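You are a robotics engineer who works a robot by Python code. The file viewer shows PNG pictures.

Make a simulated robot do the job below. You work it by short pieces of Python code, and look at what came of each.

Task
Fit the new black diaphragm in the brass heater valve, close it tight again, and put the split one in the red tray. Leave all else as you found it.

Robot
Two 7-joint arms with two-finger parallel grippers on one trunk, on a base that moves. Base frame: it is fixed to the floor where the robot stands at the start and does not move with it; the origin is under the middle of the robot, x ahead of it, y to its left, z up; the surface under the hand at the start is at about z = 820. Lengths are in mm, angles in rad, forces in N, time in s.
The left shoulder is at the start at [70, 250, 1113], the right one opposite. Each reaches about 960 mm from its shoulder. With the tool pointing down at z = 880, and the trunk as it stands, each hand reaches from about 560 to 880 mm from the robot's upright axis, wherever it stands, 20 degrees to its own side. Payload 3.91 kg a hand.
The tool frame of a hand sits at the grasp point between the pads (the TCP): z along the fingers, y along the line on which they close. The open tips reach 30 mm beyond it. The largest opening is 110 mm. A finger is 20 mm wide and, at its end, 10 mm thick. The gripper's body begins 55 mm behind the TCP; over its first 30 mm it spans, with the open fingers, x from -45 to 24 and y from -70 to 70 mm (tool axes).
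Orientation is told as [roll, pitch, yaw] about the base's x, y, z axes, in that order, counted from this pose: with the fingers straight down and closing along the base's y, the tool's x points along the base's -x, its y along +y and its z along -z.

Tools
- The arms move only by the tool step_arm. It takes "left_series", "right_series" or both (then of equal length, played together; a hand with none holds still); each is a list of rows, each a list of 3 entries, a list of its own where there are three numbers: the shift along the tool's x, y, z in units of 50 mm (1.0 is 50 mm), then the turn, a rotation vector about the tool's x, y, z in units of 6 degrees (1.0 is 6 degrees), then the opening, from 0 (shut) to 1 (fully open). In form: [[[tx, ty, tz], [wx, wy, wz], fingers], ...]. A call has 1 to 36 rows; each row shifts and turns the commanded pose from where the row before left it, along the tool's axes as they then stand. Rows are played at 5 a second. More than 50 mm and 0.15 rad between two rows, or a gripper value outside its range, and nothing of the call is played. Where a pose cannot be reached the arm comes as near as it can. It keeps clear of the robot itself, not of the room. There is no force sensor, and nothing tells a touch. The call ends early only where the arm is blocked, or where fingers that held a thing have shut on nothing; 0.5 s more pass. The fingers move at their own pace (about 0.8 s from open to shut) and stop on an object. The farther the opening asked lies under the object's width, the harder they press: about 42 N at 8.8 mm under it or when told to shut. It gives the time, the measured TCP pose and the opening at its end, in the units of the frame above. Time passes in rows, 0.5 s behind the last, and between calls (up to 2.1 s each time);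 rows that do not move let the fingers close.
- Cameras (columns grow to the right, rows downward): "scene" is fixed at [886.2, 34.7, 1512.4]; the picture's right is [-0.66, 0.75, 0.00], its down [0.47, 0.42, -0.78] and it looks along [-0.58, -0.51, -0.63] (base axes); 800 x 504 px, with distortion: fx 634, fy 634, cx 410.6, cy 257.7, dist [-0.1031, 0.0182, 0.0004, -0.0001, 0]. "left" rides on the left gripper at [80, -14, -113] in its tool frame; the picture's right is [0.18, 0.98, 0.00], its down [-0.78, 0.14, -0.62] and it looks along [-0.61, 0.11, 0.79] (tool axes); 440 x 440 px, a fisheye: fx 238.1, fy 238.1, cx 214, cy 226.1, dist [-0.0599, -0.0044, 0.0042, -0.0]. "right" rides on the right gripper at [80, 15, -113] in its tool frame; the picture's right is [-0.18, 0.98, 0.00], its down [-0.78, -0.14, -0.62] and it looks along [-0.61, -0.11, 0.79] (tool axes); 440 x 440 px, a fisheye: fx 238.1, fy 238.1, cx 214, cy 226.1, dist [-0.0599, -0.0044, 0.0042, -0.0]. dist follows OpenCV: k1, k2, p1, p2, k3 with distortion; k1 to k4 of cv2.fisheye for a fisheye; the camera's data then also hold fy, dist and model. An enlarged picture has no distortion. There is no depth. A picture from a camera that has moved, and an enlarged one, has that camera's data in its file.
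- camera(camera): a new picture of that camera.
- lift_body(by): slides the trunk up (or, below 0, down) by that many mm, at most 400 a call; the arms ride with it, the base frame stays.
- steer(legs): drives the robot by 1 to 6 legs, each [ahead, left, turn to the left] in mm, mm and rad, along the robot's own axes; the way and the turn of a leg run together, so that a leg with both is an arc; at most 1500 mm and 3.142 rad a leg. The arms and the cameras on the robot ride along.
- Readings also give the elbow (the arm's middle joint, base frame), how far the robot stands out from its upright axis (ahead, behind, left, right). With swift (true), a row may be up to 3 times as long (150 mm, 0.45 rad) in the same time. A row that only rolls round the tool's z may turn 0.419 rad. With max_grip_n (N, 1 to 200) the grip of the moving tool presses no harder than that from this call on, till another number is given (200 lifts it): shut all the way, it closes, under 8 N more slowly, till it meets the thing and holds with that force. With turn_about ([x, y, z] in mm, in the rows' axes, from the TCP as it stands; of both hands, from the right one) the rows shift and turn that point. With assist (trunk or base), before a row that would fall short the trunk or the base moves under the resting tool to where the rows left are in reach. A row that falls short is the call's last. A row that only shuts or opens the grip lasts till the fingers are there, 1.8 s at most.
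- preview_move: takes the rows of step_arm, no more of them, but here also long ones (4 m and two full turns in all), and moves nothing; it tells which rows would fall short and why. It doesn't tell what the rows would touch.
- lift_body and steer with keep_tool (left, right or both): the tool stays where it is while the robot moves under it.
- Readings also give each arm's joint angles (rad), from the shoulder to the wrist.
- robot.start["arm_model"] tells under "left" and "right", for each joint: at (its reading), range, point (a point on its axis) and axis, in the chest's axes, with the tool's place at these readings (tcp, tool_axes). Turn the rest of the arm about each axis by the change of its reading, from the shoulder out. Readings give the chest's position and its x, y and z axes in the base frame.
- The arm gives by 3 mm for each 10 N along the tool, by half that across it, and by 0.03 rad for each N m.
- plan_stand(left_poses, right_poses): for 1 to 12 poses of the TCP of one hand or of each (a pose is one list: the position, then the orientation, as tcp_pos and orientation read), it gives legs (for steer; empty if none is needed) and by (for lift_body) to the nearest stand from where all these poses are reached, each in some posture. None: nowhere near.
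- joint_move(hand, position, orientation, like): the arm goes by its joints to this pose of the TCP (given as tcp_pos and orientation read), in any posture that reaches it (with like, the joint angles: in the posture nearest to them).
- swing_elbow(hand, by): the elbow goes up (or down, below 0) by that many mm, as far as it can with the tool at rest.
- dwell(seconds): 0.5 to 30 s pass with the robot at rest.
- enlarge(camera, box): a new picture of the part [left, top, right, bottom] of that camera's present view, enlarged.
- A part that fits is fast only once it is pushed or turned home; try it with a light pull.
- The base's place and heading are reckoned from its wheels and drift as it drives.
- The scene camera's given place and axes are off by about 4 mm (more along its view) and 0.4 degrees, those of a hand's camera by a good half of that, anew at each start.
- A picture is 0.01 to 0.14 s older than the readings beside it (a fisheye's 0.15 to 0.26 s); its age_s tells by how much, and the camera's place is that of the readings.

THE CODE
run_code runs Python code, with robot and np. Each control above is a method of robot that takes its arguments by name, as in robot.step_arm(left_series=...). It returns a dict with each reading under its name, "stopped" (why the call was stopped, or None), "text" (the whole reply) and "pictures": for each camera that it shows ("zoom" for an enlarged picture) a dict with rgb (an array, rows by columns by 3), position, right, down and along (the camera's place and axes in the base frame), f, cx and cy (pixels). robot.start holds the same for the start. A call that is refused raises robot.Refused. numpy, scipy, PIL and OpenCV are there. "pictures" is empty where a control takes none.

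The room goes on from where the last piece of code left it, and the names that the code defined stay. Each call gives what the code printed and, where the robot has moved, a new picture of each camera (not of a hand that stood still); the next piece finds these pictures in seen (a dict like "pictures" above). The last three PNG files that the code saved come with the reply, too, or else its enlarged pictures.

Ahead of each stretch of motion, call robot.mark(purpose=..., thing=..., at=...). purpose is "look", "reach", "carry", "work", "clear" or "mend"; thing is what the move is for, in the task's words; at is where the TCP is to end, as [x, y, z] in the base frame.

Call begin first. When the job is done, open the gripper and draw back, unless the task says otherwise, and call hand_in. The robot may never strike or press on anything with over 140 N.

Request:
begin()

```text
The code runs in /workdir/runs/start0.
time: 0.0
left_tcp_pos: [494.5, -80.7, 1046.0]
left_orientation: [0.002, 0.002, 0.001]
left_finger_gap: 109.9
left_joint angles: [1.67, 0.131, -1.356, 1.665, -1.45, 1.785, -1.583]
left_elbow: [466.2, 285.6, 1156.4]
right_tcp_pos: [403.7, -595.3, 1124.3]
right_orientation: [0.004, 0.001, -0.001]
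right_finger_gap: 109.6
right_joint angles: [0.353, 1.988, -0.176, 1.773, 1.997, -1.679, 0.115]
right_elbow: [34.0, -616.9, 1264.8]
trunk travel left (down, up): [-548.0, 392.0]
robot x, y, heading: [0.3, -1.8, 0.003]
stands out: [547.0, 290.0, 343.0, 692.0]
chest position: [1.9, -2.1, 1112.5]
chest axes: [[1.0, 0.0, -0.003], [0.0, 1.0, 0.0021], [0.003, -0.0021, 1.0]]
at 0 s; pictures: scene, right, left
```

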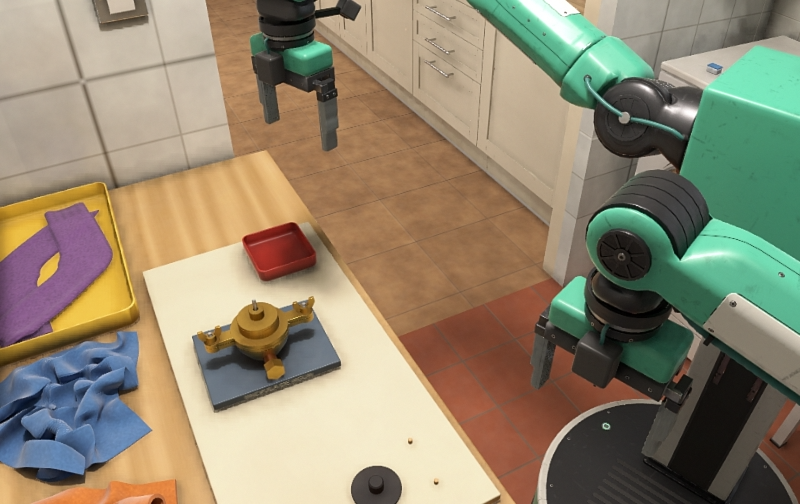

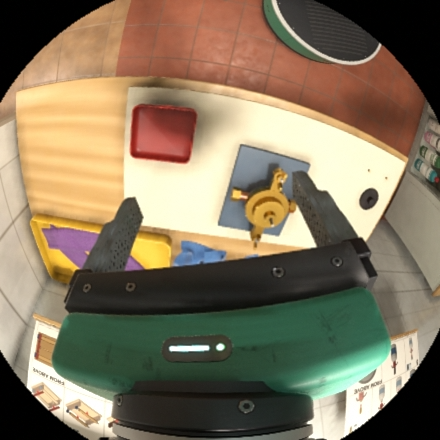

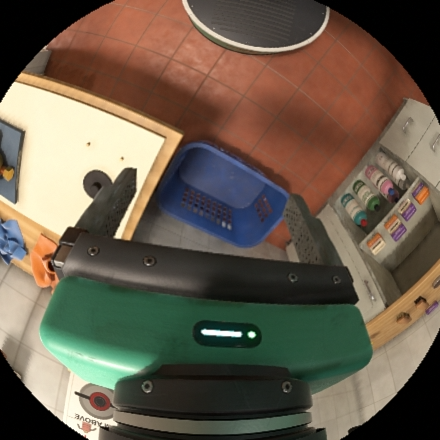

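```python
print(robot.start.keys())
for k,v in robot.start['pictures'].items():
    print(k,{a:b for a,b in v.items() if a!='rgb'})
print(robot.start['arm_model'])
r=robot.enlarge(camera='scene',box=[180,270,350,420])
print(r['text'], {a:b for a,b in r['pictures']['zoom'].items() if a!='rgb'}, r['pictures']['zoom']['rgb'].shape)
r=robot.enlarge(camera='scene',box=[330,420,460,504])
r=robot.enlarge(camera='right',box=[210,140,325,255])
```

```text
dict_keys(['stopped', 'text', 'time', 'left_tcp_pos', 'left_orientation', 'left_finger_gap', 'left_joint angles', 'left_elbow', 'right_tcp_pos', 'right_orientation', 'right_finger_gap', 'right_joint angles', 'right_elbow', 'trunk travel left (down, up)', 'robot x, y, heading', 'stands out', 'chest position', 'chest axes', 'pictures', 'arm_model'])
scene {'position': array([ 886.2,   34.7, 1512.4]), 'right': array([-0.6599,  0.7514,  0.    ]), 'down': array([ 0.4728,  0.4152, -0.7772]), 'along': array([-0.584 , -0.5128, -0.6293]), 'f': 634.0, 'cx': 410.6, 'cy': 257.7, 'fy': 634.0, 'dist': array([-1.031e-01,  1.820e-02,  4.000e-04, -1.000e-04,  0.000e+00]), 'model': 'radial', 'age_s': 0.086}
right {'position': array([ 323.9, -580. , 1239.1]), 'right': array([0.1778, 0.9841, 0.0015]), 'down': array([ 0.7768, -0.1413,  0.6137]), 'along': array([ 0.6041, -0.108 , -0.7895]), 'f': 238.1, 'cx': 214.0, 'cy': 226.1, 'fy': 238.1, 'dist': array([-0.0599, -0.0044,  0.0042, -0.    ]), 'model': 'fisheye', 'age_s': 0.247}
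left {'position': array([ 415.1,  -95.2, 1158.6]), 'right': array([-1.782e-01,  9.840e-01,  9.000e-04]), 'down': array([0.7753, 0.1398, 0.6158]), 'along': array([ 0.6058,  0.1104, -0.7879]), 'f': 238.1, 'cx': 214.0, 'cy': 226.1, 'fy': 238.1, 'dist': array([-0.0599, -0.0044,  0.0042, -0.    ]), 'model': 'fisheye', 'age_s': 0.202}
{'left': {'at': [1.66976, 0.13107, -1.35595, 1.66592, -1.45107, 1.78565, -1.58336], 'range': [[-1.15192, 2.96706], [-0.40143, 2.56563], [-2.56563, 2.56563], [0.03491, 2.51327], [-2.86234, 2.86234], [-2.00713, 2.00713], [-3.00197, 3.00197]], 'point': [[66.6, 176.8, 0.2], [66.6, 252.4, 0.0], [185.0, 268.1, 12.1], [463.2, 285.4, 44.8], [484.4, 170.5, 72.9], [487.2, -75.1, 127.4], [487.5, -75.2, 72.4]], 'axis': [[0.0, -1.0, 0.0021], [-0.1018, 0.0021, 0.9948], [-0.9863, -0.1309, -0.1007], [0.1272, -0.2134, -0.9686], [-0.0112, 0.9762, -0.2166], [0.9999, 0.0126, 0.0052], [-0.0052, 0.0033, 1.0]], 'slides': [False, False, False, False, False, False, False], 'tcp': [488.2, -75.7, -62.6], 'tool_axes': [[-1.0, -0.0001, -0.0052], [-0.0001, 1.0, -0.0033], [0.0052, -0.0033, -1.0]]}, 'right': {'at': [0.35308, 1.98863, -0.1761, 1.77378, 1.99613, -1.67866, 0.11537], 'range': [[-1.15192, 2.96706], [-0.40143, 2.56563], [-2.56563, 2.56563], [0.03491, 2.51327], [-2.86234, 2.86234], [-2.00713, 2.00713], [-3.00197, 3.00197]], 'point': [[66.6, -172.0, 0.9], [66.6, -247.6, 1.1], [49.6, -357.2, 46.9], [29.6, -614.3, 157.9], [147.6, -618.9, 179.4], [396.0, -590.0, 207.7], [396.2, -590.2, 152.7]], 'axis': [[0.0, -1.0, 0.0021], [-0.9373, -0.0007, -0.3486], [-0.1415, -0.9131, 0.3823], [-0.1494, 0.4015, 0.9036], [0.987, 0.1148, 0.1122], [0.1151, -0.9933, 0.0037], [0.0051, -0.0032, -1.0]], 'slides': [False, False, False, False, False, False, False], 'tcp': [396.9, -590.6, 17.7],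 'tool_axes': [[-1.0, 0.0, -0.0051], [0.0, 1.0, -0.0032], [0.0051, -0.0032, -1.0]]}}
3.30 times; it has an f, cx and cy of its own {'position': array([ 886.2,   34.7, 1512.4]), 'right': array([-0.6599,  0.7514,  0.    ]), 'down': array([ 0.4728,  0.4152, -0.7772]), 'along': array([-0.584 , -0.5128, -0.6293]), 'f': 2090.3, 'cx': 887.9, 'cy': -40.6, 'age_s': 0.086} (506, 800, 3)
at 0 s; pictures: 002_zoom.png, 003_zoom.png, 004_zoom.png
```

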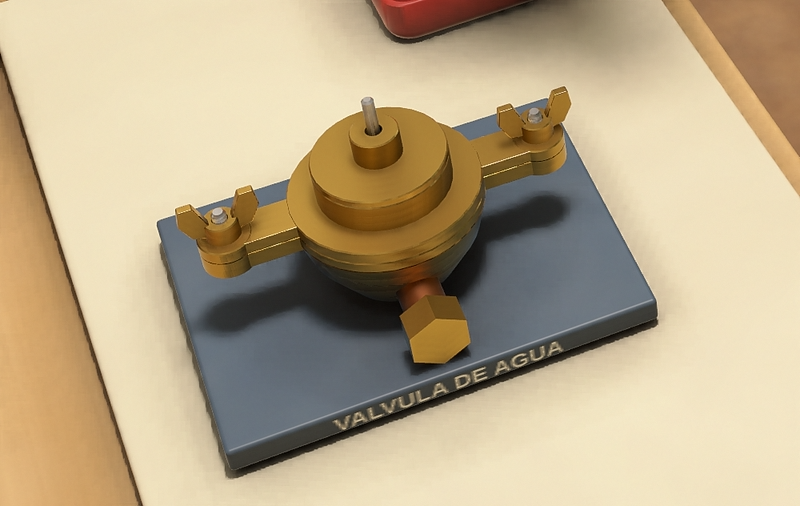

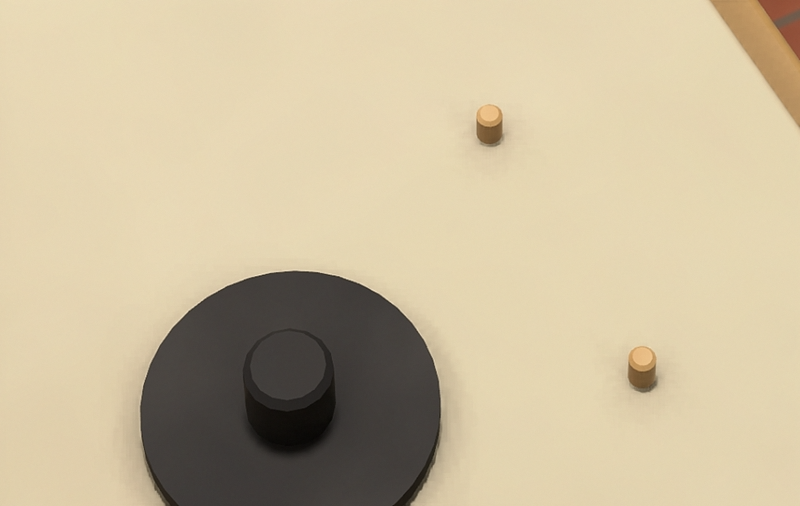

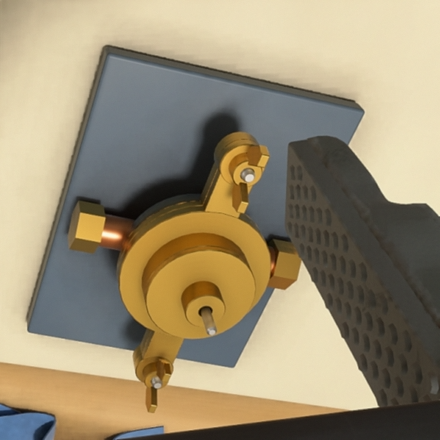

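```python
import cv2, pickle
from PIL import Image
from scipy.spatial.transform import Rotation as Rot
Z={}
def zoom(cam,box,name=None):
    r=robot.enlarge(camera=cam,box=box); p=r['pictures']['zoom']
    if name: Z[name]=p
    print(name, r['text'], p['f'],p['cx'],p['cy'],p['rgb'].shape)
    return p
zoom('scene',[180,315,240,360],'sA')
zoom('scene',[275,285,335,330],'sB')
zoom('scene',[215,290,305,370],'sC')
```

```text
sA 10.95 times; it has an f, cx and cy of its own 6941.2 2624.7 -632.3 (506, 800, 3)
sB 11.14 times; it has an f, cx and cy of its own 7061.8 1581.4 -304.7 (506, 800, 3)
sC 6.22 times; it has an f, cx and cy of its own 3941.8 1345.2 -201.7 (506, 800, 3)
at 0 s; pictures: 005_zoom.png, 006_zoom.png, 007_zoom.png
```

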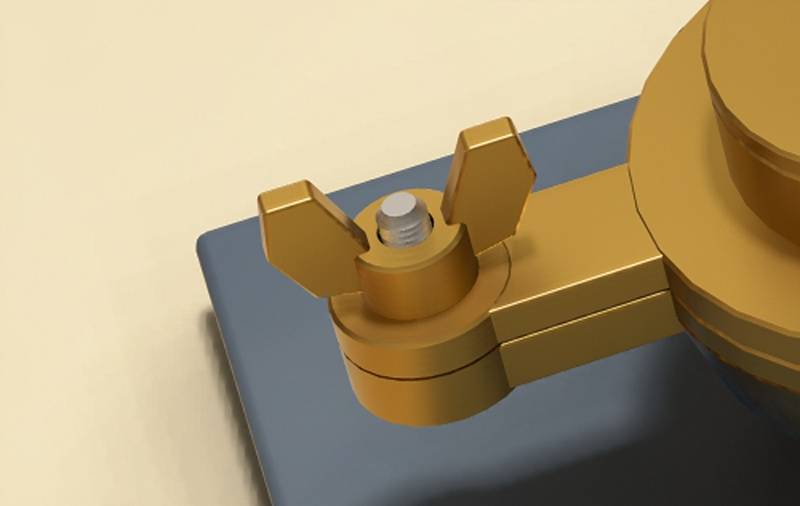

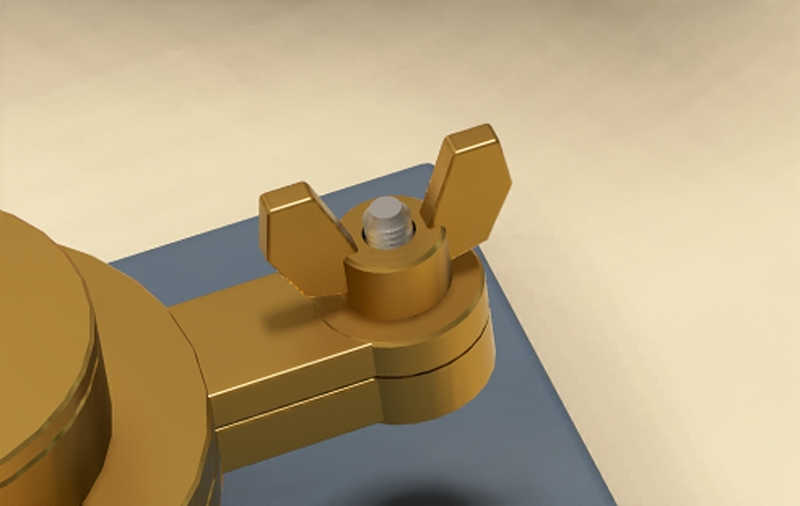

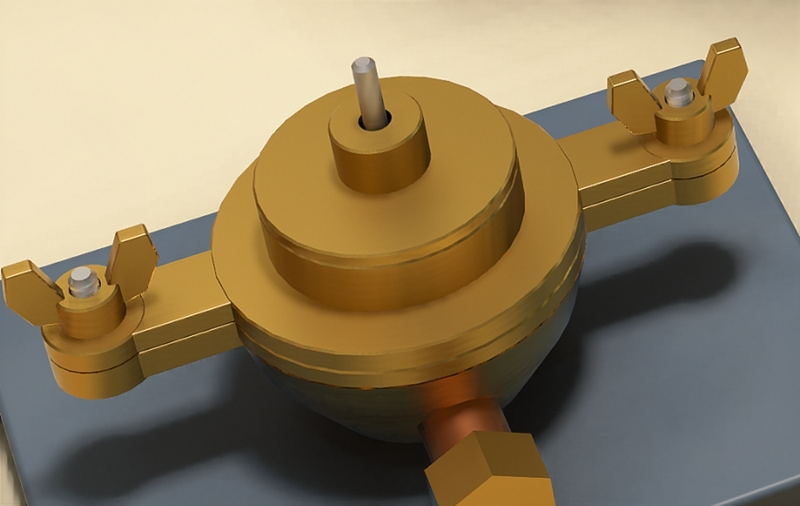

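```python
zoom('right',[260,160,300,200],'rB')
zoom('right',[240,205,290,255],'rA')
zoom('left',[70,135,135,200],'lD')
```

```text
rB 6.89 times; it has an f, cx and cy of its own 1641.4 -265.6 560.4 (440, 440, 3)
rA 6.89 times; it has an f, cx and cy of its own 1641.4 -145.0 191.4 (440, 440, 3)
lD 4.36 times; it has an f, cx and cy of its own 1038.4 802.0 533.5 (440, 440, 3)
at 0 s; pictures: 008_zoom.png, 009_zoom.png, 010_zoom.png
```

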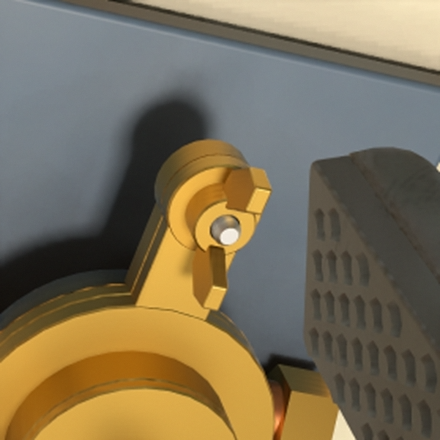

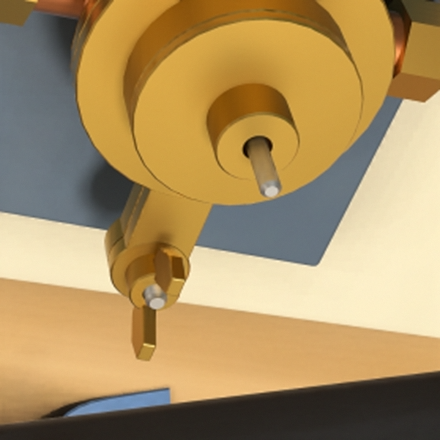

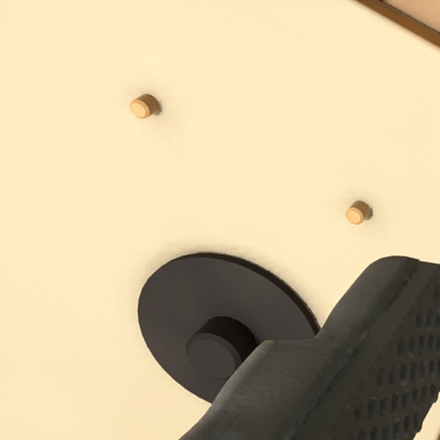

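```python
np.set_printoptions(precision=2,suppress=True)
def ray(p,u,v):
    if 'dist' in p and p.get('model')=='fisheye':
        K=np.array([[p['f'],0,p['cx']],[0,p['fy'],p['cy']],[0,0,1]])
        x,y=cv2.fisheye.undistortPoints(np.array([[[u,v]]],float),K,np.array(p['dist'],float))[0,0]
    elif 'dist' in p:
        K=np.array([[p['f'],0,p['cx']],[0,p['fy'],p['cy']],[0,0,1]])
        x,y=cv2.undistortPoints(np.array([[[u,v]]],float),K,np.array(p['dist'],float))[0,0]
    else:
        x,y=(u-p['cx'])/p['f'],(v-p['cy'])/p['f']
    d=p['right']*x+p['down']*y+p['along']
    return np.array(p['position'],float),d/np.linalg.norm(d)
def tri(*rays):
    A=np.zeros((3,3));b=np.zeros(3)
    for o,d in rays:
        M=np.eye(3)-np.outer(d,d);A+=M;b+=M@o
    X=np.linalg.solve(A,b)
    return X,[np.linalg.norm(np.cross(X-o,d)) for o,d in rays]
def onz(p,u,v,z):
    o,d=ray(p,u,v);return o+d*(z-o[2])/d[2]
def proj(p,X):
    X=np.atleast_2d(np.array(X,float))-p['position']
    c=np.stack([X@p['right'],X@p['down'],X@p['along']],1)
    if 'dist' in p:
        K=np.array([[p['f'],0,p['cx']],[0,p['fy'],p['cy']],[0,0,1]])
        if p['model']=='fisheye':
            return cv2.fisheye.projectPoints(c[None],np.zeros(3),np.zeros(3),K,np.array(p['dist'],float))[0][0]
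        return cv2.projectPoints(c,np.zeros(3),np.zeros(3),K,np.array(p['dist'],float))[0][:,0]
    return np.stack([c[:,0]/c[:,2]*p['f']+p['cx'],c[:,1]/c[:,2]*p['f']+p['cy']],1)
zoom('scene',[330,420,460,504],'sD')
zoom('scene',[180,270,350,420],'sV')
zoom('right',[210,140,325,255],'rV')
print('studA',tri(ray(Z['sA'],398,205),ray(Z['rA'],156,301)))
print('studB',tri(ray(Z['sB'],386,208),ray(Z['rB'],229,236)))
print('pin',tri(ray(Z['sC'],363,63),ray(Z['rA'],271,191)))
print('boss top',tri(ray(Z['sC'],375,120),ray(Z['rA'],258,148)))
print('peg1',tri(ray(Z['sD'],489,113),ray(Z['lD'],140,108)))
print('peg2',tri(ray(Z['sD'],642,356),ray(Z['lD'],355,214)))
print('knob',tri(ray(Z['sD'],288,365),ray(Z['lD'],211,356)))
print('plate corners',tri(ray(Z['sV'],655,298),ray(Z['rV'],364,110)),tri(ray(Z['sV'],227,454),ray(Z['rV'],235,366)),tri(ray(Z['sV'],157,222),ray(Z['rV'],29,331)),tri(ray(Z['sV'],546,99),ray(Z['rV'],108,49)))
```

```text
sD 5.80 times; it has an f, cx and cy of its own 3676.4 491.9 -947.3 (506, 800, 3)
sV 3.30 times; it has an f, cx and cy of its own 2090.3 887.9 -40.6 (506, 800, 3)
rV 3.28 times; it has an f, cx and cy of its own 782.0 13.8 332.5 (440, 440, 3)
studA (array([ 624.49, -551.64,  911.29]), [np.float64(1.115201525877671), np.float64(1.115201525877791)])
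studB (array([ 503.66, -500.98,  911.91]), [np.float64(1.832205998426282), np.float64(1.8322059984264638)])
pin (array([ 564.08, -526.33,  945.28]), [np.float64(1.5690585164868718), np.float64(1.5690585164869306)])
boss top (array([ 564.2 , -526.1 ,  928.86]), [np.float64(1.505346473993403), np.float64(1.505346473993476)])
peg1 (array([ 536.72, -271.23,  843.98]), [np.float64(2.1626577194862384), np.float64(2.1626577194862713)])
peg2 (array([ 558.53, -211.56,  843.2 ]), [np.float64(1.3675110283824121), np.float64(1.3675110283823686)])
knob (array([ 611.54, -258.64,  853.67]), [np.float64(1.655403202009685), np.float64(1.6554032020096967)])
plate corners (array([ 508.24, -429.15,  852.45]), [np.float64(1.7938898025058263), np.float64(1.7938898025058851)]) (array([ 672.48, -496.02,  851.61]), [np.float64(0.8052308358198819), np.float64(0.8052308358198084)]) (array([ 619.65, -622.81,  852.47]), [np.float64(0.6869013071358598), np.float64(0.6869013071358799)]) (array([ 455.21, -555.87,  851.33]), [np.float64(0.6511737268148915), np.float64(0.6511737268150649)])
at 0 s; pictures: 011_zoom.png, 012_zoom.png, 013_zoom.png
```

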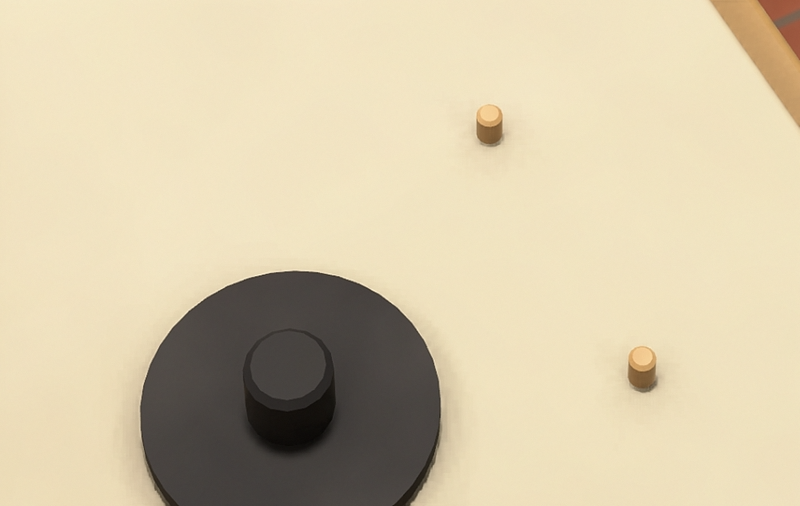

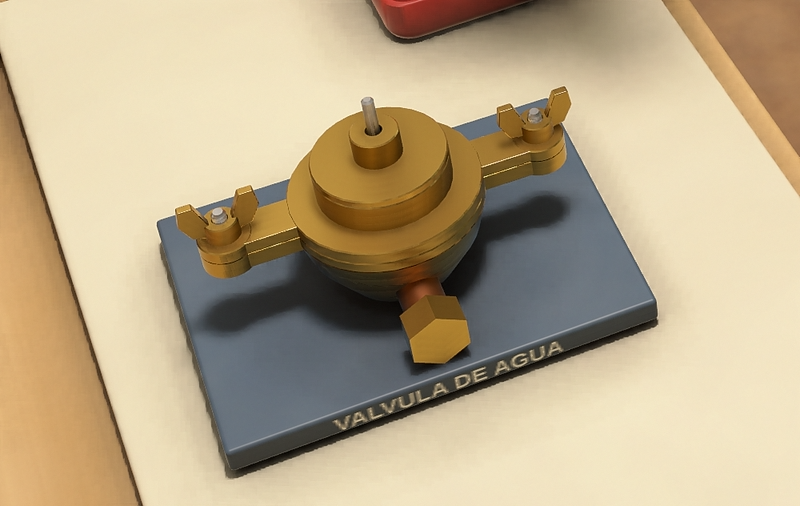

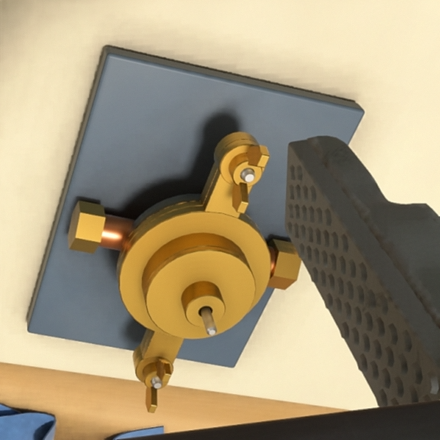

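```python
a1=tri(ray(Z['sA'],285,190),ray(Z['rA'],145,352));a2=tri(ray(Z['sA'],487,130),ray(Z['rA'],177,273))
b1=tri(ray(Z['sB'],285,193),ray(Z['rB'],214,297));b2=tri(ray(Z['sB'],471,137),ray(Z['rB'],261,179))
print(a1,a2,b1,b2,sep='\n')
for p,q in((a1,a2),(b1,b2)):
    d=p[0]-q[0];print(np.degrees(np.arctan2(d[1],d[0])),np.linalg.norm(d),(p[0]+q[0])/2)
def onplane(p,u,v,P0,n):
    o,d=ray(p,u,v);return o+d*((P0-o)@n)/(d@n)
# profile of nut A in scene-camera-consistent coordinates
SA=onz(Z['sA'],398,205,911.5);SB=onz(Z['sB'],386,208,911.5);print(SA,SB,np.linalg.norm(SA-SB))
e=(SA-SB)/np.linalg.norm(SA-SB);n=np.array([-e[1],e[0],0])
for uv in [(263,203),(309,191),(268,260),(318,296),(362,252),(467,145),(513,132),(532,180),(517,232),(478,256),(452,222),(492,313),(499,343),(511,387),(662,257)]:
    off=2 if uv not in [(492,313),(499,343),(511,387),(662,257)] else 9
    X=onplane(Z['sA'],*uv,SA+off*n,n);print(uv,round((X-SA)@e,1),round(X[2],1))
def circ(c,r,n=90):
    t=np.linspace(0,2*np.pi,n);return np.stack([c[0]+r*np.cos(t),c[1]+r*np.sin(t),np.full(n,c[2])],1)
def overlay(p,curves,fn,scale=1,col=(0,255,0)):
    im=cv2.resize(np.ascontiguousarray(p['rgb']),None,fx=scale,fy=scale,interpolation=cv2.INTER_CUBIC)
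    for c in curves:
        q=(proj(p,c)+0.5)*scale-0.5
        if len(q)==1: cv2.drawMarker(im,tuple(np.round(q[0]).astype(int)),(255,0,0),cv2.MARKER_CROSS,12,1)
        else: cv2.polylines(im,[np.round(q*16).astype(np.int32)],False,col,1,cv2.LINE_AA,4)
    Image.fromarray(im).save(fn)
C=(SA+SB)/2
def at(P,z):return np.array([P[0],P[1],z],float)
overlay(Z['sA'],[circ(at(SA,911.5),2),circ(at(SA,906.5),7),circ(at(SA,897.5),7.5),circ(at(SA,897.5),11),circ(at(SA,891.5),11)],'o1.png',1.5)
overlay(Z['sC'],[circ(at(C,945),2.2),circ(at(C,929),10),circ(at(C,917),10),circ(at(C,917),28),circ(at(C,897.5),29),circ(at(C,897.5),40),circ(at(C,891.5),40)],'o2.png',1.5)
S=robot.start['pictures']
for uv,uv2 in [((243,236),(132,157)),((298,223),(134,104)),((317,253),(197,110)),((260,273),(189,162))]:
    print(tri(ray(S['scene'],*uv),ray(S['right'],*uv2)))
```

```text
(array([ 635.2 , -556.4 ,  918.93]), [np.float64(1.1227301937308276), np.float64(1.1227301937309926)])
(array([ 612.03, -547.09,  916.85]), [np.float64(0.3488497174762268), np.float64(0.34884971747620136)])
(array([ 514.35, -505.99,  918.88]), [np.float64(1.596052744528262), np.float64(1.5960527445282826)])
(array([ 490.22, -496.8 ,  916.78]), [np.float64(0.041335344546221064), np.float64(0.041335344546288254)])
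-21.89699157860804 25.050945984634584 [ 623.62 -551.74  917.89]
-20.84343479914328 25.89958353433207 [ 502.28 -501.39  917.83]
[ 624.19 -550.17  911.5 ] [ 502.41 -499.71  911.5 ] 131.81705135812933
(263, 203) 14.5 920.3
(309, 191) 9.2 919.9
(268, 260) 15.8 911.2
(318, 296) 11.6 903.1
(362, 252) 5.4 907.8
(467, 145) -9.3 919.3
(513, 132) -14.7 919.1
(532, 180) -15.4 910.6
(517, 232) -12.2 903.2
(478, 256) -7.1 901.3
(452, 222) -5.3 908.0
(492, 313) -6.6 898.3
(499, 343) -6.5 893.1
(511, 387) -6.4 885.4
(662, 257) -27.2 898.4
(array([ 433.18, -742.03,  869.43]), [np.float64(0.4995070310197857), np.float64(0.49950703101977717)])
(array([ 341.56, -711.4 ,  861.91]), [np.float64(3.46298775951019), np.float64(3.462987759510223)])
(array([ 379.49, -615.59,  866.71]), [np.float64(1.0567612666991804), np.float64(1.0567612666992086)])
(array([ 469.31, -649.59,  861.53]), [np.float64(0.7634404062653568), np.float64(0.7634404062651984)])
at 0 s; pictures: o1.png, o2.png
```

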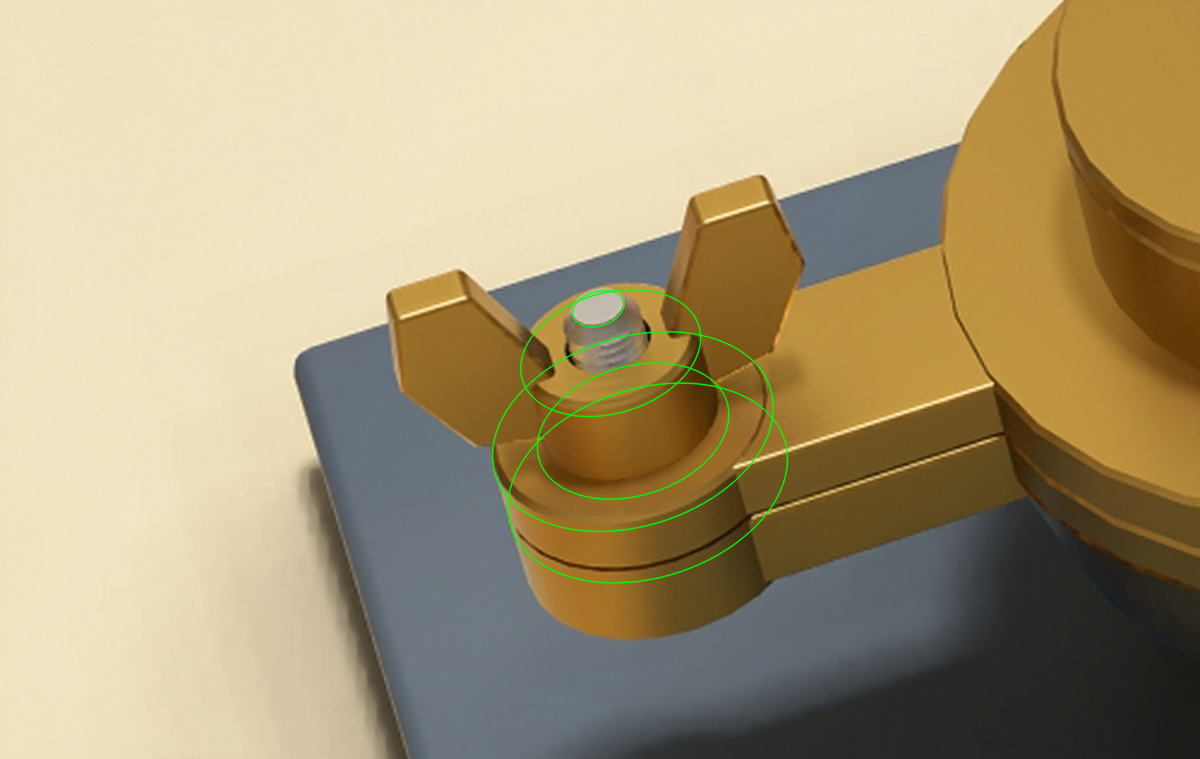

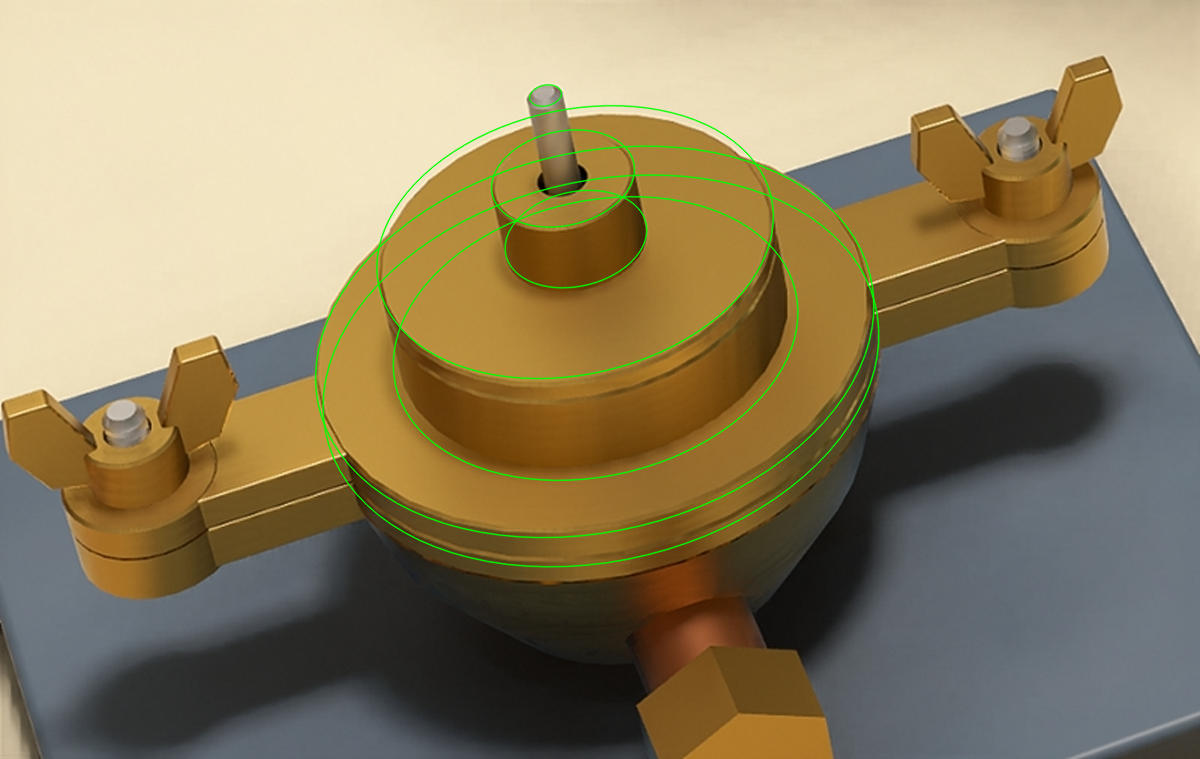

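```python
def Rtool(o):
    return Rot.from_euler('xyz',o).as_matrix()@np.diag([-1.,1,-1])
def fingers(pos,o,gap):
    R=Rtool(o);cs=[]
    for s in(1,-1):
        y0=s*gap/2;y1=s*(gap/2+10)
        cs.append(np.array([[10,y0,30],[-10,y0,30],[-10,y1,30],[10,y1,30],[10,y0,30],[10,y0,0],[-10,y0,0],[-10,y0,30]])@R.T+pos)
    return cs
st=robot.start
p=zoom('scene',[245,70,355,160],'sF');overlay(p,fingers(np.array(st['right_tcp_pos']),st['right_orientation'],st['right_finger_gap']),'o1.png',1.5)
p=zoom('scene',[515,330,580,400],'sFl');overlay(p,fingers(np.array(st['left_tcp_pos']),st['left_orientation'],st['left_finger_gap']),'o2.png',1.5)
overlay(S['right'],fingers(np.array(st['right_tcp_pos']),st['right_orientation'],st['right_finger_gap']),'o3.png',2.5)
```

```text
sF 5.45 times; it has an f, cx and cy of its own 3454.2 1010.5 1039.7 (506, 800, 3)
sFl 7.07 times; it has an f, cx and cy of its own 4482.9 -577.2 -513.1 (506, 800, 3)
at 0 s; pictures: o1.png, o2.png, o3.png
```

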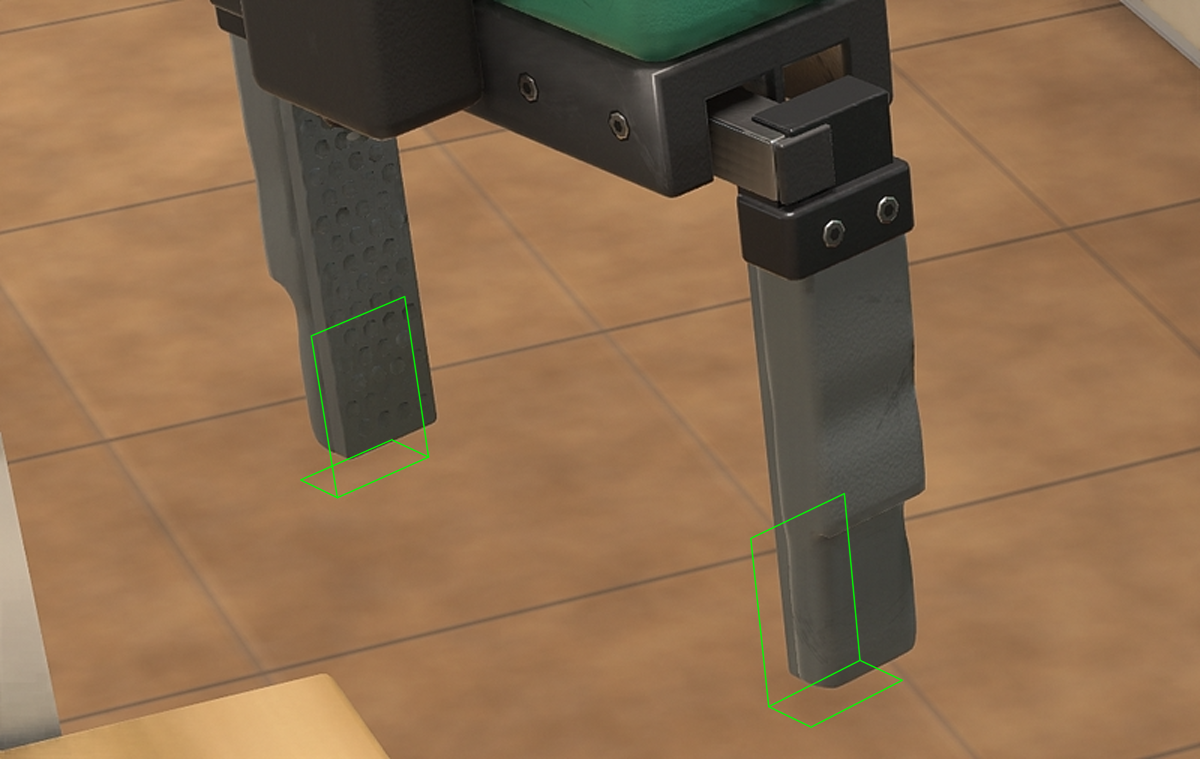

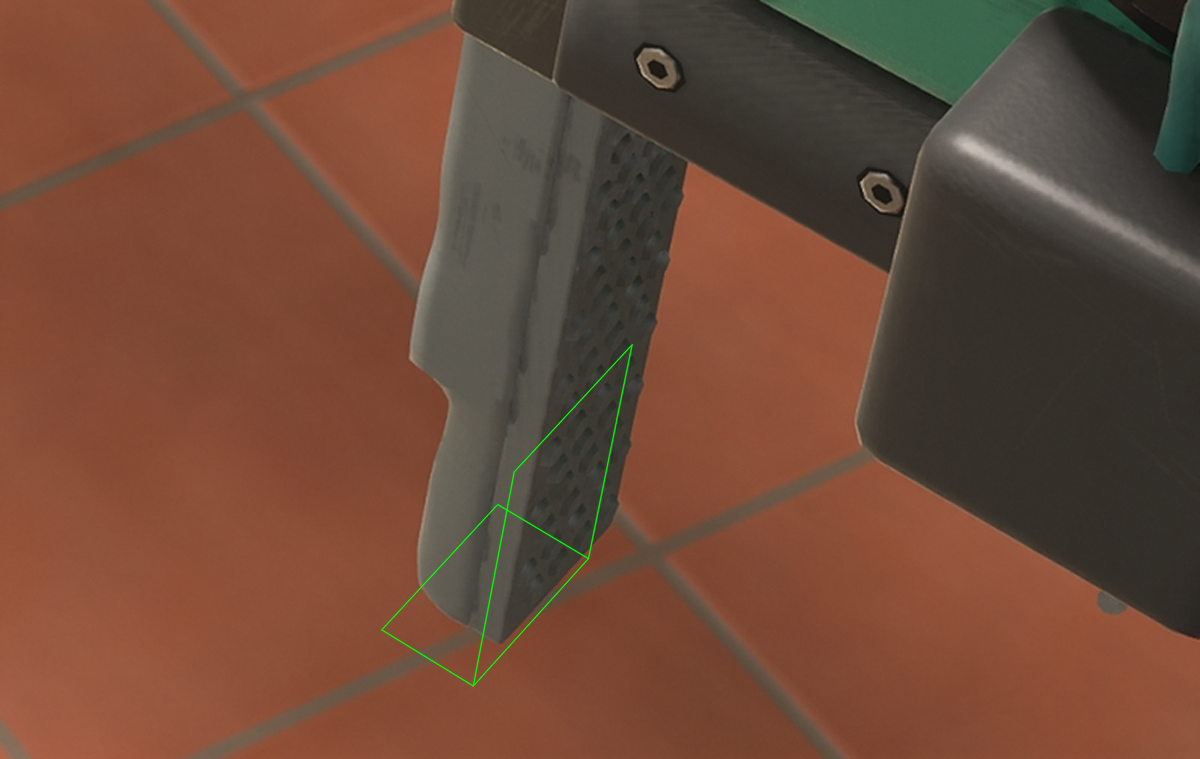

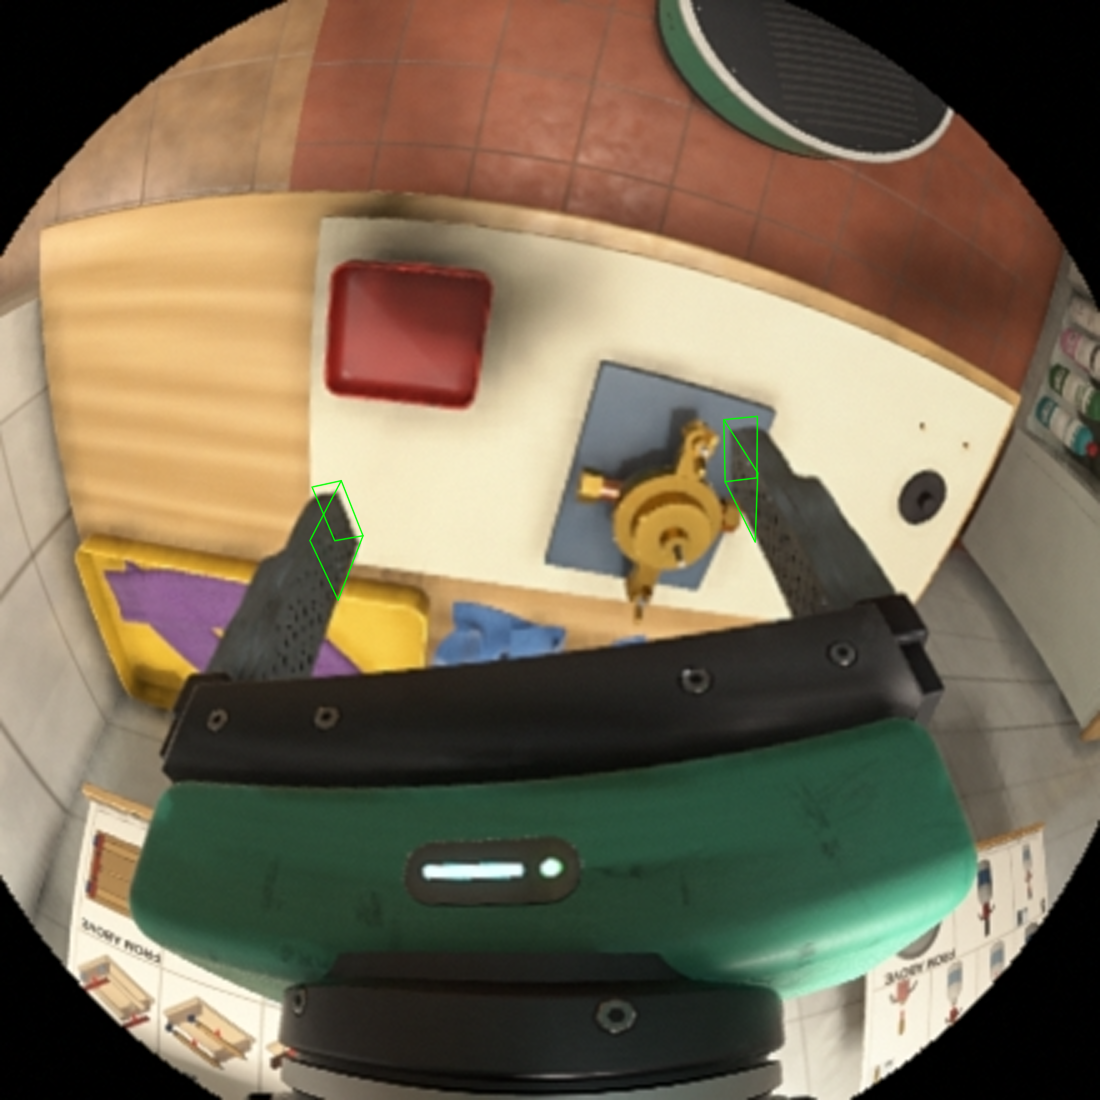

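```python
F=fingers(np.array(st['right_tcp_pos']),st['right_orientation'],st['right_finger_gap'])
p=zoom('right',[105,188,160,243],'rF1');overlay(p,F,'o1.png',2)
p=zoom('right',[278,160,333,215],'rF2');overlay(p,F,'o2.png',2)
AM=st['arm_model']['right']
def fk(q,full=False):
    R=np.eye(3);t=np.zeros(3);pts=[];axs=[]
    for i in range(7):
        a=np.array(AM['axis'][i]);a=a/np.linalg.norm(a);pp=np.array(AM['point'][i])
        pts.append(R@pp+t);axs.append(R@a)
        Ri=Rot.from_rotvec(a*(q[i]-AM['at'][i])).as_matrix()
        t=t+R@(pp-Ri@pp);R=R@Ri
    P=R@np.array(AM['tcp'])+t;T=R@np.array(AM['tool_axes']).T
    return (P,T,pts,axs) if full else (P,T)
def rows_to(p0,R0,p1,R1,g,n=1):
    rows=[];rv=Rot.from_matrix(R0.T@R1).as_rotvec();R=R0.copy()
    for i in range(n):
        rows.append([list(R.T@(p1-p0)/n/50),list(rv/n/np.radians(6)),g]);R=R@Rot.from_rotvec(rv/n).as_matrix()
    return rows
p0=np.array(st['right_tcp_pos']);R0=Rtool(st['right_orientation'])
for tgt in ([624.5,-551.6,932],[503.7,-501,932]):
    rows=rows_to(p0,R0,np.array(tgt),Rtool([0,0,np.radians(-22)]),.3)
    for dz in (30,-30):
        r=robot.preview_move(right_series=rows+[[[0,0,0],[0,0,dz/6],.3]]*8)
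        print(tgt,dz,r['text'])
print(r)
```

```text
rF1 6.73 times; it has an f, cx and cy of its own 1603.5 811.4 299.3 (440, 440, 3)
rF2 6.15 times; it has an f, cx and cy of its own 1465.0 -406.4 490.1 (440, 440, 3)
[624.5, -551.6, 932] 30 right hand would fall short: row 7, 8, 9 (row 7: joint 2, 7 at its end (1 is at the shoulder); short by 2.0 mm and 0.279 rad; another posture of the arm reaches the last pose; with assist the robot looks for a place from which the rows are in reach)
[624.5, -551.6, 932] -30 right hand would fall short: row 8, 9 (row 8: joint 1, 7 at its end (1 is at the shoulder); short by 1.0 mm and 0.087 rad; another posture of the arm reaches the last pose; with assist the robot looks for a place from which the rows are in reach)
[503.7, -501, 932] 30 right hand would fall short: row 7, 8, 9 (row 7: joint 2, 7 at its end (1 is at the shoulder); short by 3.0 mm and 0.419 rad; another posture of the arm reaches the last pose; with assist the robot looks for a place from which the rows are in reach)
[503.7, -501, 932] -30 right hand would fall short: row 9 (row 9: joint 7 at its end (1 is at the shoulder); short by 0.0 mm and 0.367 rad; another posture of the arm reaches the last pose; with assist the robot looks for a place from which the rows are in reach)
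{'stopped': None, 'text': 'right hand would fall short: row 9 (row 9: joint 7 at its end (1 is at the shoulder); short by 0.0 mm and 0.367 rad; another posture of the arm reaches the last pose; with assist the robot looks for a place from which the rows are in reach)', 'right hand would fall short': 'row 9 (row 9: joint 7 at its end (1 is at the shoulder); short by 0.0 mm and 0.367 rad; another posture of the arm reaches the last pose; with assist the robot looks for a place from which the rows are in reach)', 'pictures': {}}
at 0 s; pictures: scene, o1.png, o2.png
```

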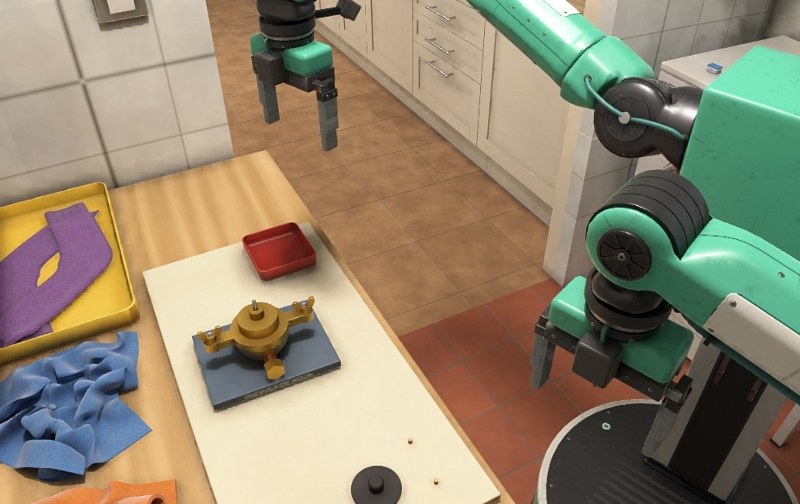

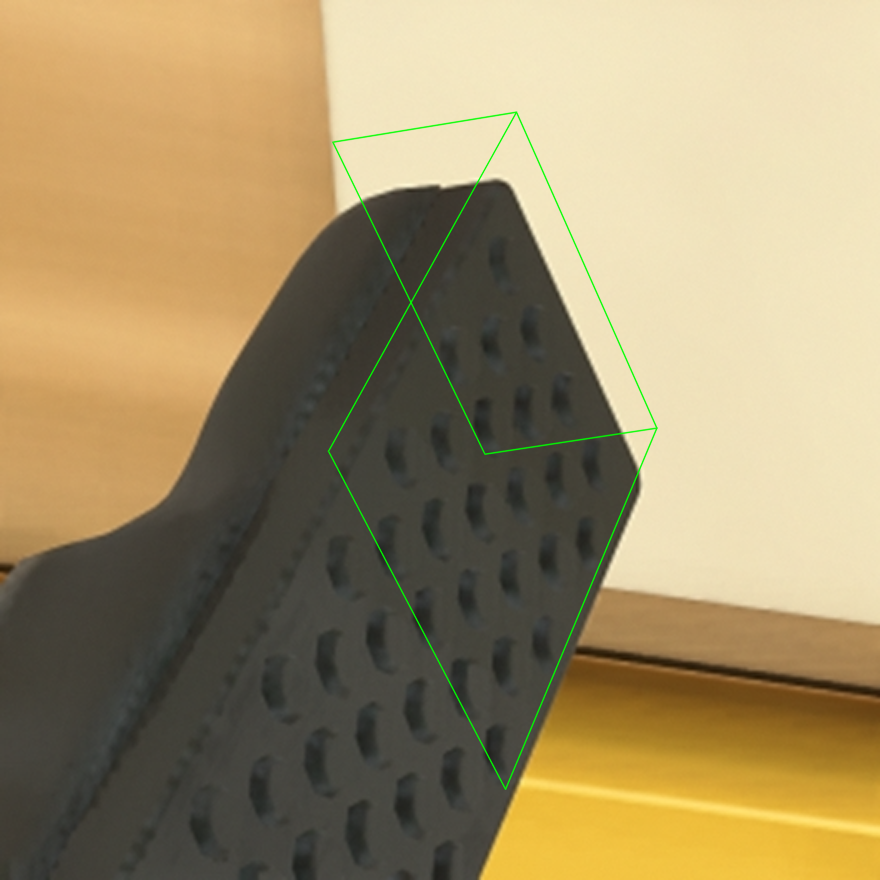

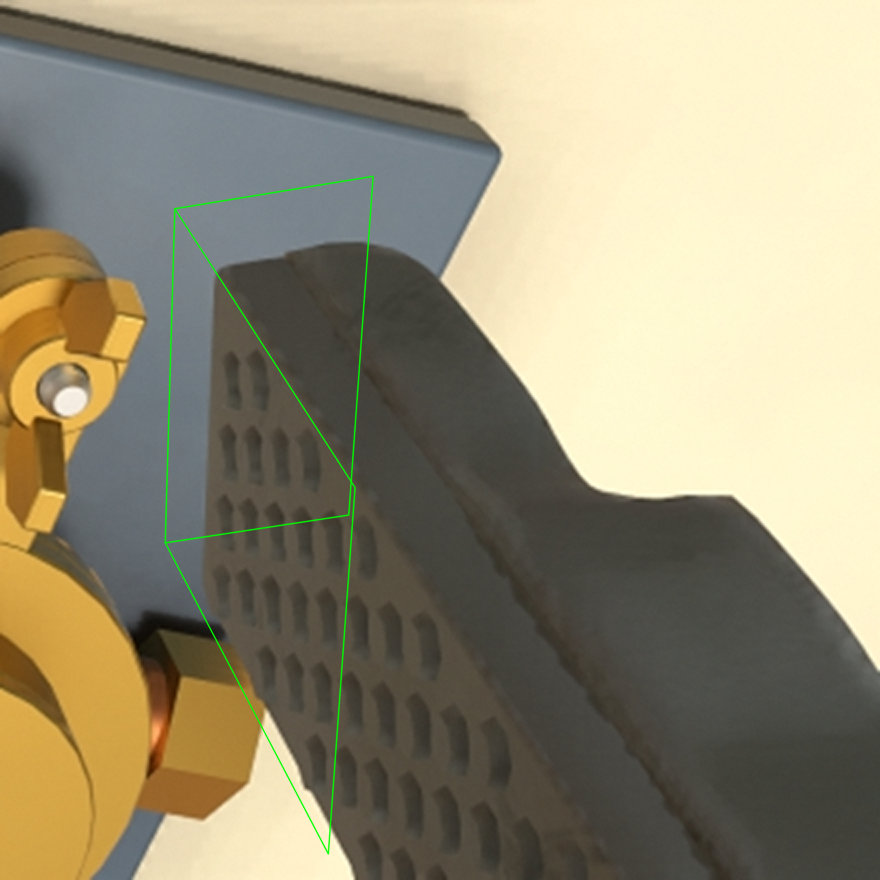

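```python
from scipy.optimize import least_squares
state=dict(st)
def tp(hand='right',s=None):
    s=s or state
    return np.array(s[hand+'_tcp_pos'],float),Rtool(s[hand+'_orientation']),s[hand+'_finger_gap']
for k,p in Z.items():
    p['cam']={'s':'scene','r':'right','l':'left'}[k[0]];p['st']={a:b for a,b in st.items() if a not in('pictures','arm_model')}
def zoom(cam,box,name=None):
    r=robot.enlarge(camera=cam,box=[int(round(b)) for b in box]); p=r['pictures']['zoom']
    p['cam']=cam;p['st']={a:b for a,b in state.items() if a not in('pictures','arm_model')}
    if name: Z[name]=p
    return p
OBS=[('sA','A',398,205),('rA','A',156,301),('sB','B',386,208),('rB','B',229,236),('sC','pin',363,63),('rA','pin',271,191),
('sD','peg1',489,113),('lD','peg1',140,108),('sD','peg2',642,356),('lD','peg2',355,214),('sD','knob',288,365),('lD','knob',211,356),
('sV','c1',655,298),('rV','c1',364,110),('sV','c2',227,454),('rV','c2',235,366),('sV','c3',157,222),('rV','c3',29,331),('sV','c4',546,99),('rV','c4',108,49)]
def us(u,s):return (u+.5)/s-.5
FOBS=[('sF','right',-1,-1,us(347,1.5),us(460,1.5)),('sF','right',1,-1,us(438,1.5),us(421,1.5)),('sF','right',-1,1,us(790,1.5),us(676,1.5)),
('sFl','left',-1,-1,us(500,1.5),us(645,1.5)),('sFl','left',1,-1,us(615,1.5),us(520,1.5)),
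('rF1','right',1,-1,us(507,2),us(178,2)),('rF1','right',-1,-1,us(644,2),us(481,2)),('rF2','right',1,1,us(215,2),us(268,2)),('rF2','right',-1,1,us(203,2),us(596,2))]
CAL={c:np.zeros(6) for c in('scene','right','left')}
def cor(p,cal=None,cam=None):
    c=(cal or CAL)[cam or p['cam']]
    M=np.stack([p['right'],p['down'],p['along']],1);q=dict(p)
    q['position']=p['position']+M@c[:3];M2=M@Rot.from_rotvec(np.radians(c[3:])).as_matrix()
    q['right'],q['down'],q['along']=M2.T;return q
PT={}
def BA(verbose=True):
    global TIP,FW
    names=sorted({o[1] for o in OBS})
    x0=np.concatenate([np.zeros(18),[27,10]]+[tri(*[ray(Z[o[0]],o[2],o[3]) for o in OBS if o[1]==nm])[0] for nm in names])
    def res(x,lab=False):
        cal={'scene':x[:6],'right':x[6:12],'left':x[12:18]};r=[];L=[]
        cp={k:cor(Z[k],cal) for k in {o[0] for o in OBS}|{o[0] for o in FOBS}}
        def e(k,X,u,v,s):
            p=cp[k];d=(X-p['position'])@p['along'];ee=(proj(p,X)[0]-[u,v])/p['f']*d;r.extend(ee/s);return ee
        for k,nm,u,v in OBS:
            i=names.index(nm);L.append((k,nm,e(k,x[20+3*i:23+3*i],u,v,0.8 if nm[0]=='c' else 0.3)))
        for k,h,sx,sy,u,v in FOBS:
            P,R,g=tp(h,Z[k]['st']);L.append((k,(sx,sy),e(k,P+R@[sx*x[19],sy*g/2,x[18]],u,v,0.4)))
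        r.extend(x[:6]/[3,3,5,.3,.3,.3]);r.extend(x[6:12]/[1.6,1.6,2.5,.17,.17,.17]);r.extend(x[12:18]/[1.6,1.6,2.5,.17,.17,.17])
        r.append((x[18]-28)/5);r.append((x[19]-10)/.5)
        r.append((x[22+3*names.index('A')]-x[22+3*names.index('B')])/.2)
        return L if lab else np.array(r)
    s=least_squares(res,x0);x=s.x;sd=np.sqrt(np.diag(np.linalg.inv(s.jac.T@s.jac)))
    CAL.update({'scene':x[:6],'right':x[6:12],'left':x[12:18]});TIP,FW=x[18:20]
    for i,nm in enumerate(names):PT[nm]=x[20+3*i:23+3*i];print(nm,PT[nm],sd[20+3*i:23+3*i])
    print(CAL,'tip',x[18:20],sd[18:20],'cost',s.cost)
    if verbose:
        for l in res(x,True):print(l)
BA()
```

```text
A [ 626.66 -552.41  907.32] [0.55 0.7  1.76]
B [ 505.   -501.87  907.38] [0.51 0.55 1.76]
c1 [ 509.37 -429.74  847.96] [0.86 0.86 2.06]
c2 [ 674.76 -496.51  847.35] [0.89 1.02 2.09]
c3 [ 622.03 -624.04  847.51] [0.85 1.08 2.1 ]
c4 [ 456.34 -557.09  845.95] [0.81 0.89 2.14]
knob [ 613.62 -261.78  849.88] [1.12 1.17 2.47]
peg1 [ 537.84 -274.91  839.09] [1.35 1.27 2.65]
peg2 [ 560.01 -214.46  838.24] [1.26 1.   2.56]
pin [ 565.88 -527.13  941.28] [0.48 0.57 1.73]
{'scene': array([-3.72, -1.82, -0.82, -0.32,  0.08, -0.07]), 'right': array([-0.86, -1.9 ,  1.19, -0.01,  0.07, -0.12]), 'left': array([-0.83,  0.11, -2.91,  0.05, -0.08, -0.08])} tip [27.24  9.73] [1.61 0.15] cost 16.032935033453818
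('sA', 'A', array([ 0.18, -0.04]))
('rA', 'A', array([-0.05,  0.24]))
('sB', 'B', array([-0.38,  0.08]))
('rB', 'B', array([ 0.16, -0.37]))
('sC', 'pin', array([-0.17, -0.05]))
('rA', 'pin', array([ 0.11, -0.15]))
('sD', 'peg1', array([0.15, 0.2 ]))
('lD', 'peg1', array([-0.22,  0.02]))
('sD', 'peg2', array([-0.08, -0.07]))
('lD', 'peg2', array([ 0.1 , -0.01]))
('sD', 'knob', array([-0.06, -0.07]))
('lD', 'knob', array([ 0.09, -0.01]))
('sV', 'c1', array([-0.23, -0.  ]))
('rV', 'c1', array([ 0.13, -0.16]))
('sV', 'c2', array([0.65, 0.22]))
('rV', 'c2', array([-0.42,  0.55]))
('sV', 'c3', array([0.32, 0.15]))
('rV', 'c3', array([-0.22,  0.29]))
('sV', 'c4', array([0.68, 0.08]))
('rV', 'c4', array([-0.4 ,  0.51]))
('sF', (-1, -1), array([0.64, 0.28]))
('sF', (1, -1), array([0.24, 0.19]))
('sF', (-1, 1), array([-0.87, -0.7 ]))
('sFl', (-1, -1), array([ 0.27, -0.04]))
('sFl', (1, -1), array([-0.05,  0.08]))
('rF1', (1, -1), array([ 0.08, -0.16]))
('rF1', (-1, -1), array([0.2 , 0.19]))
('rF2', (1, 1), array([-0.2 ,  0.02]))
('rF2', (-1, 1), array([-0.28,  0.01]))
at 0 s; pictures: none, as the robot has not moved
```

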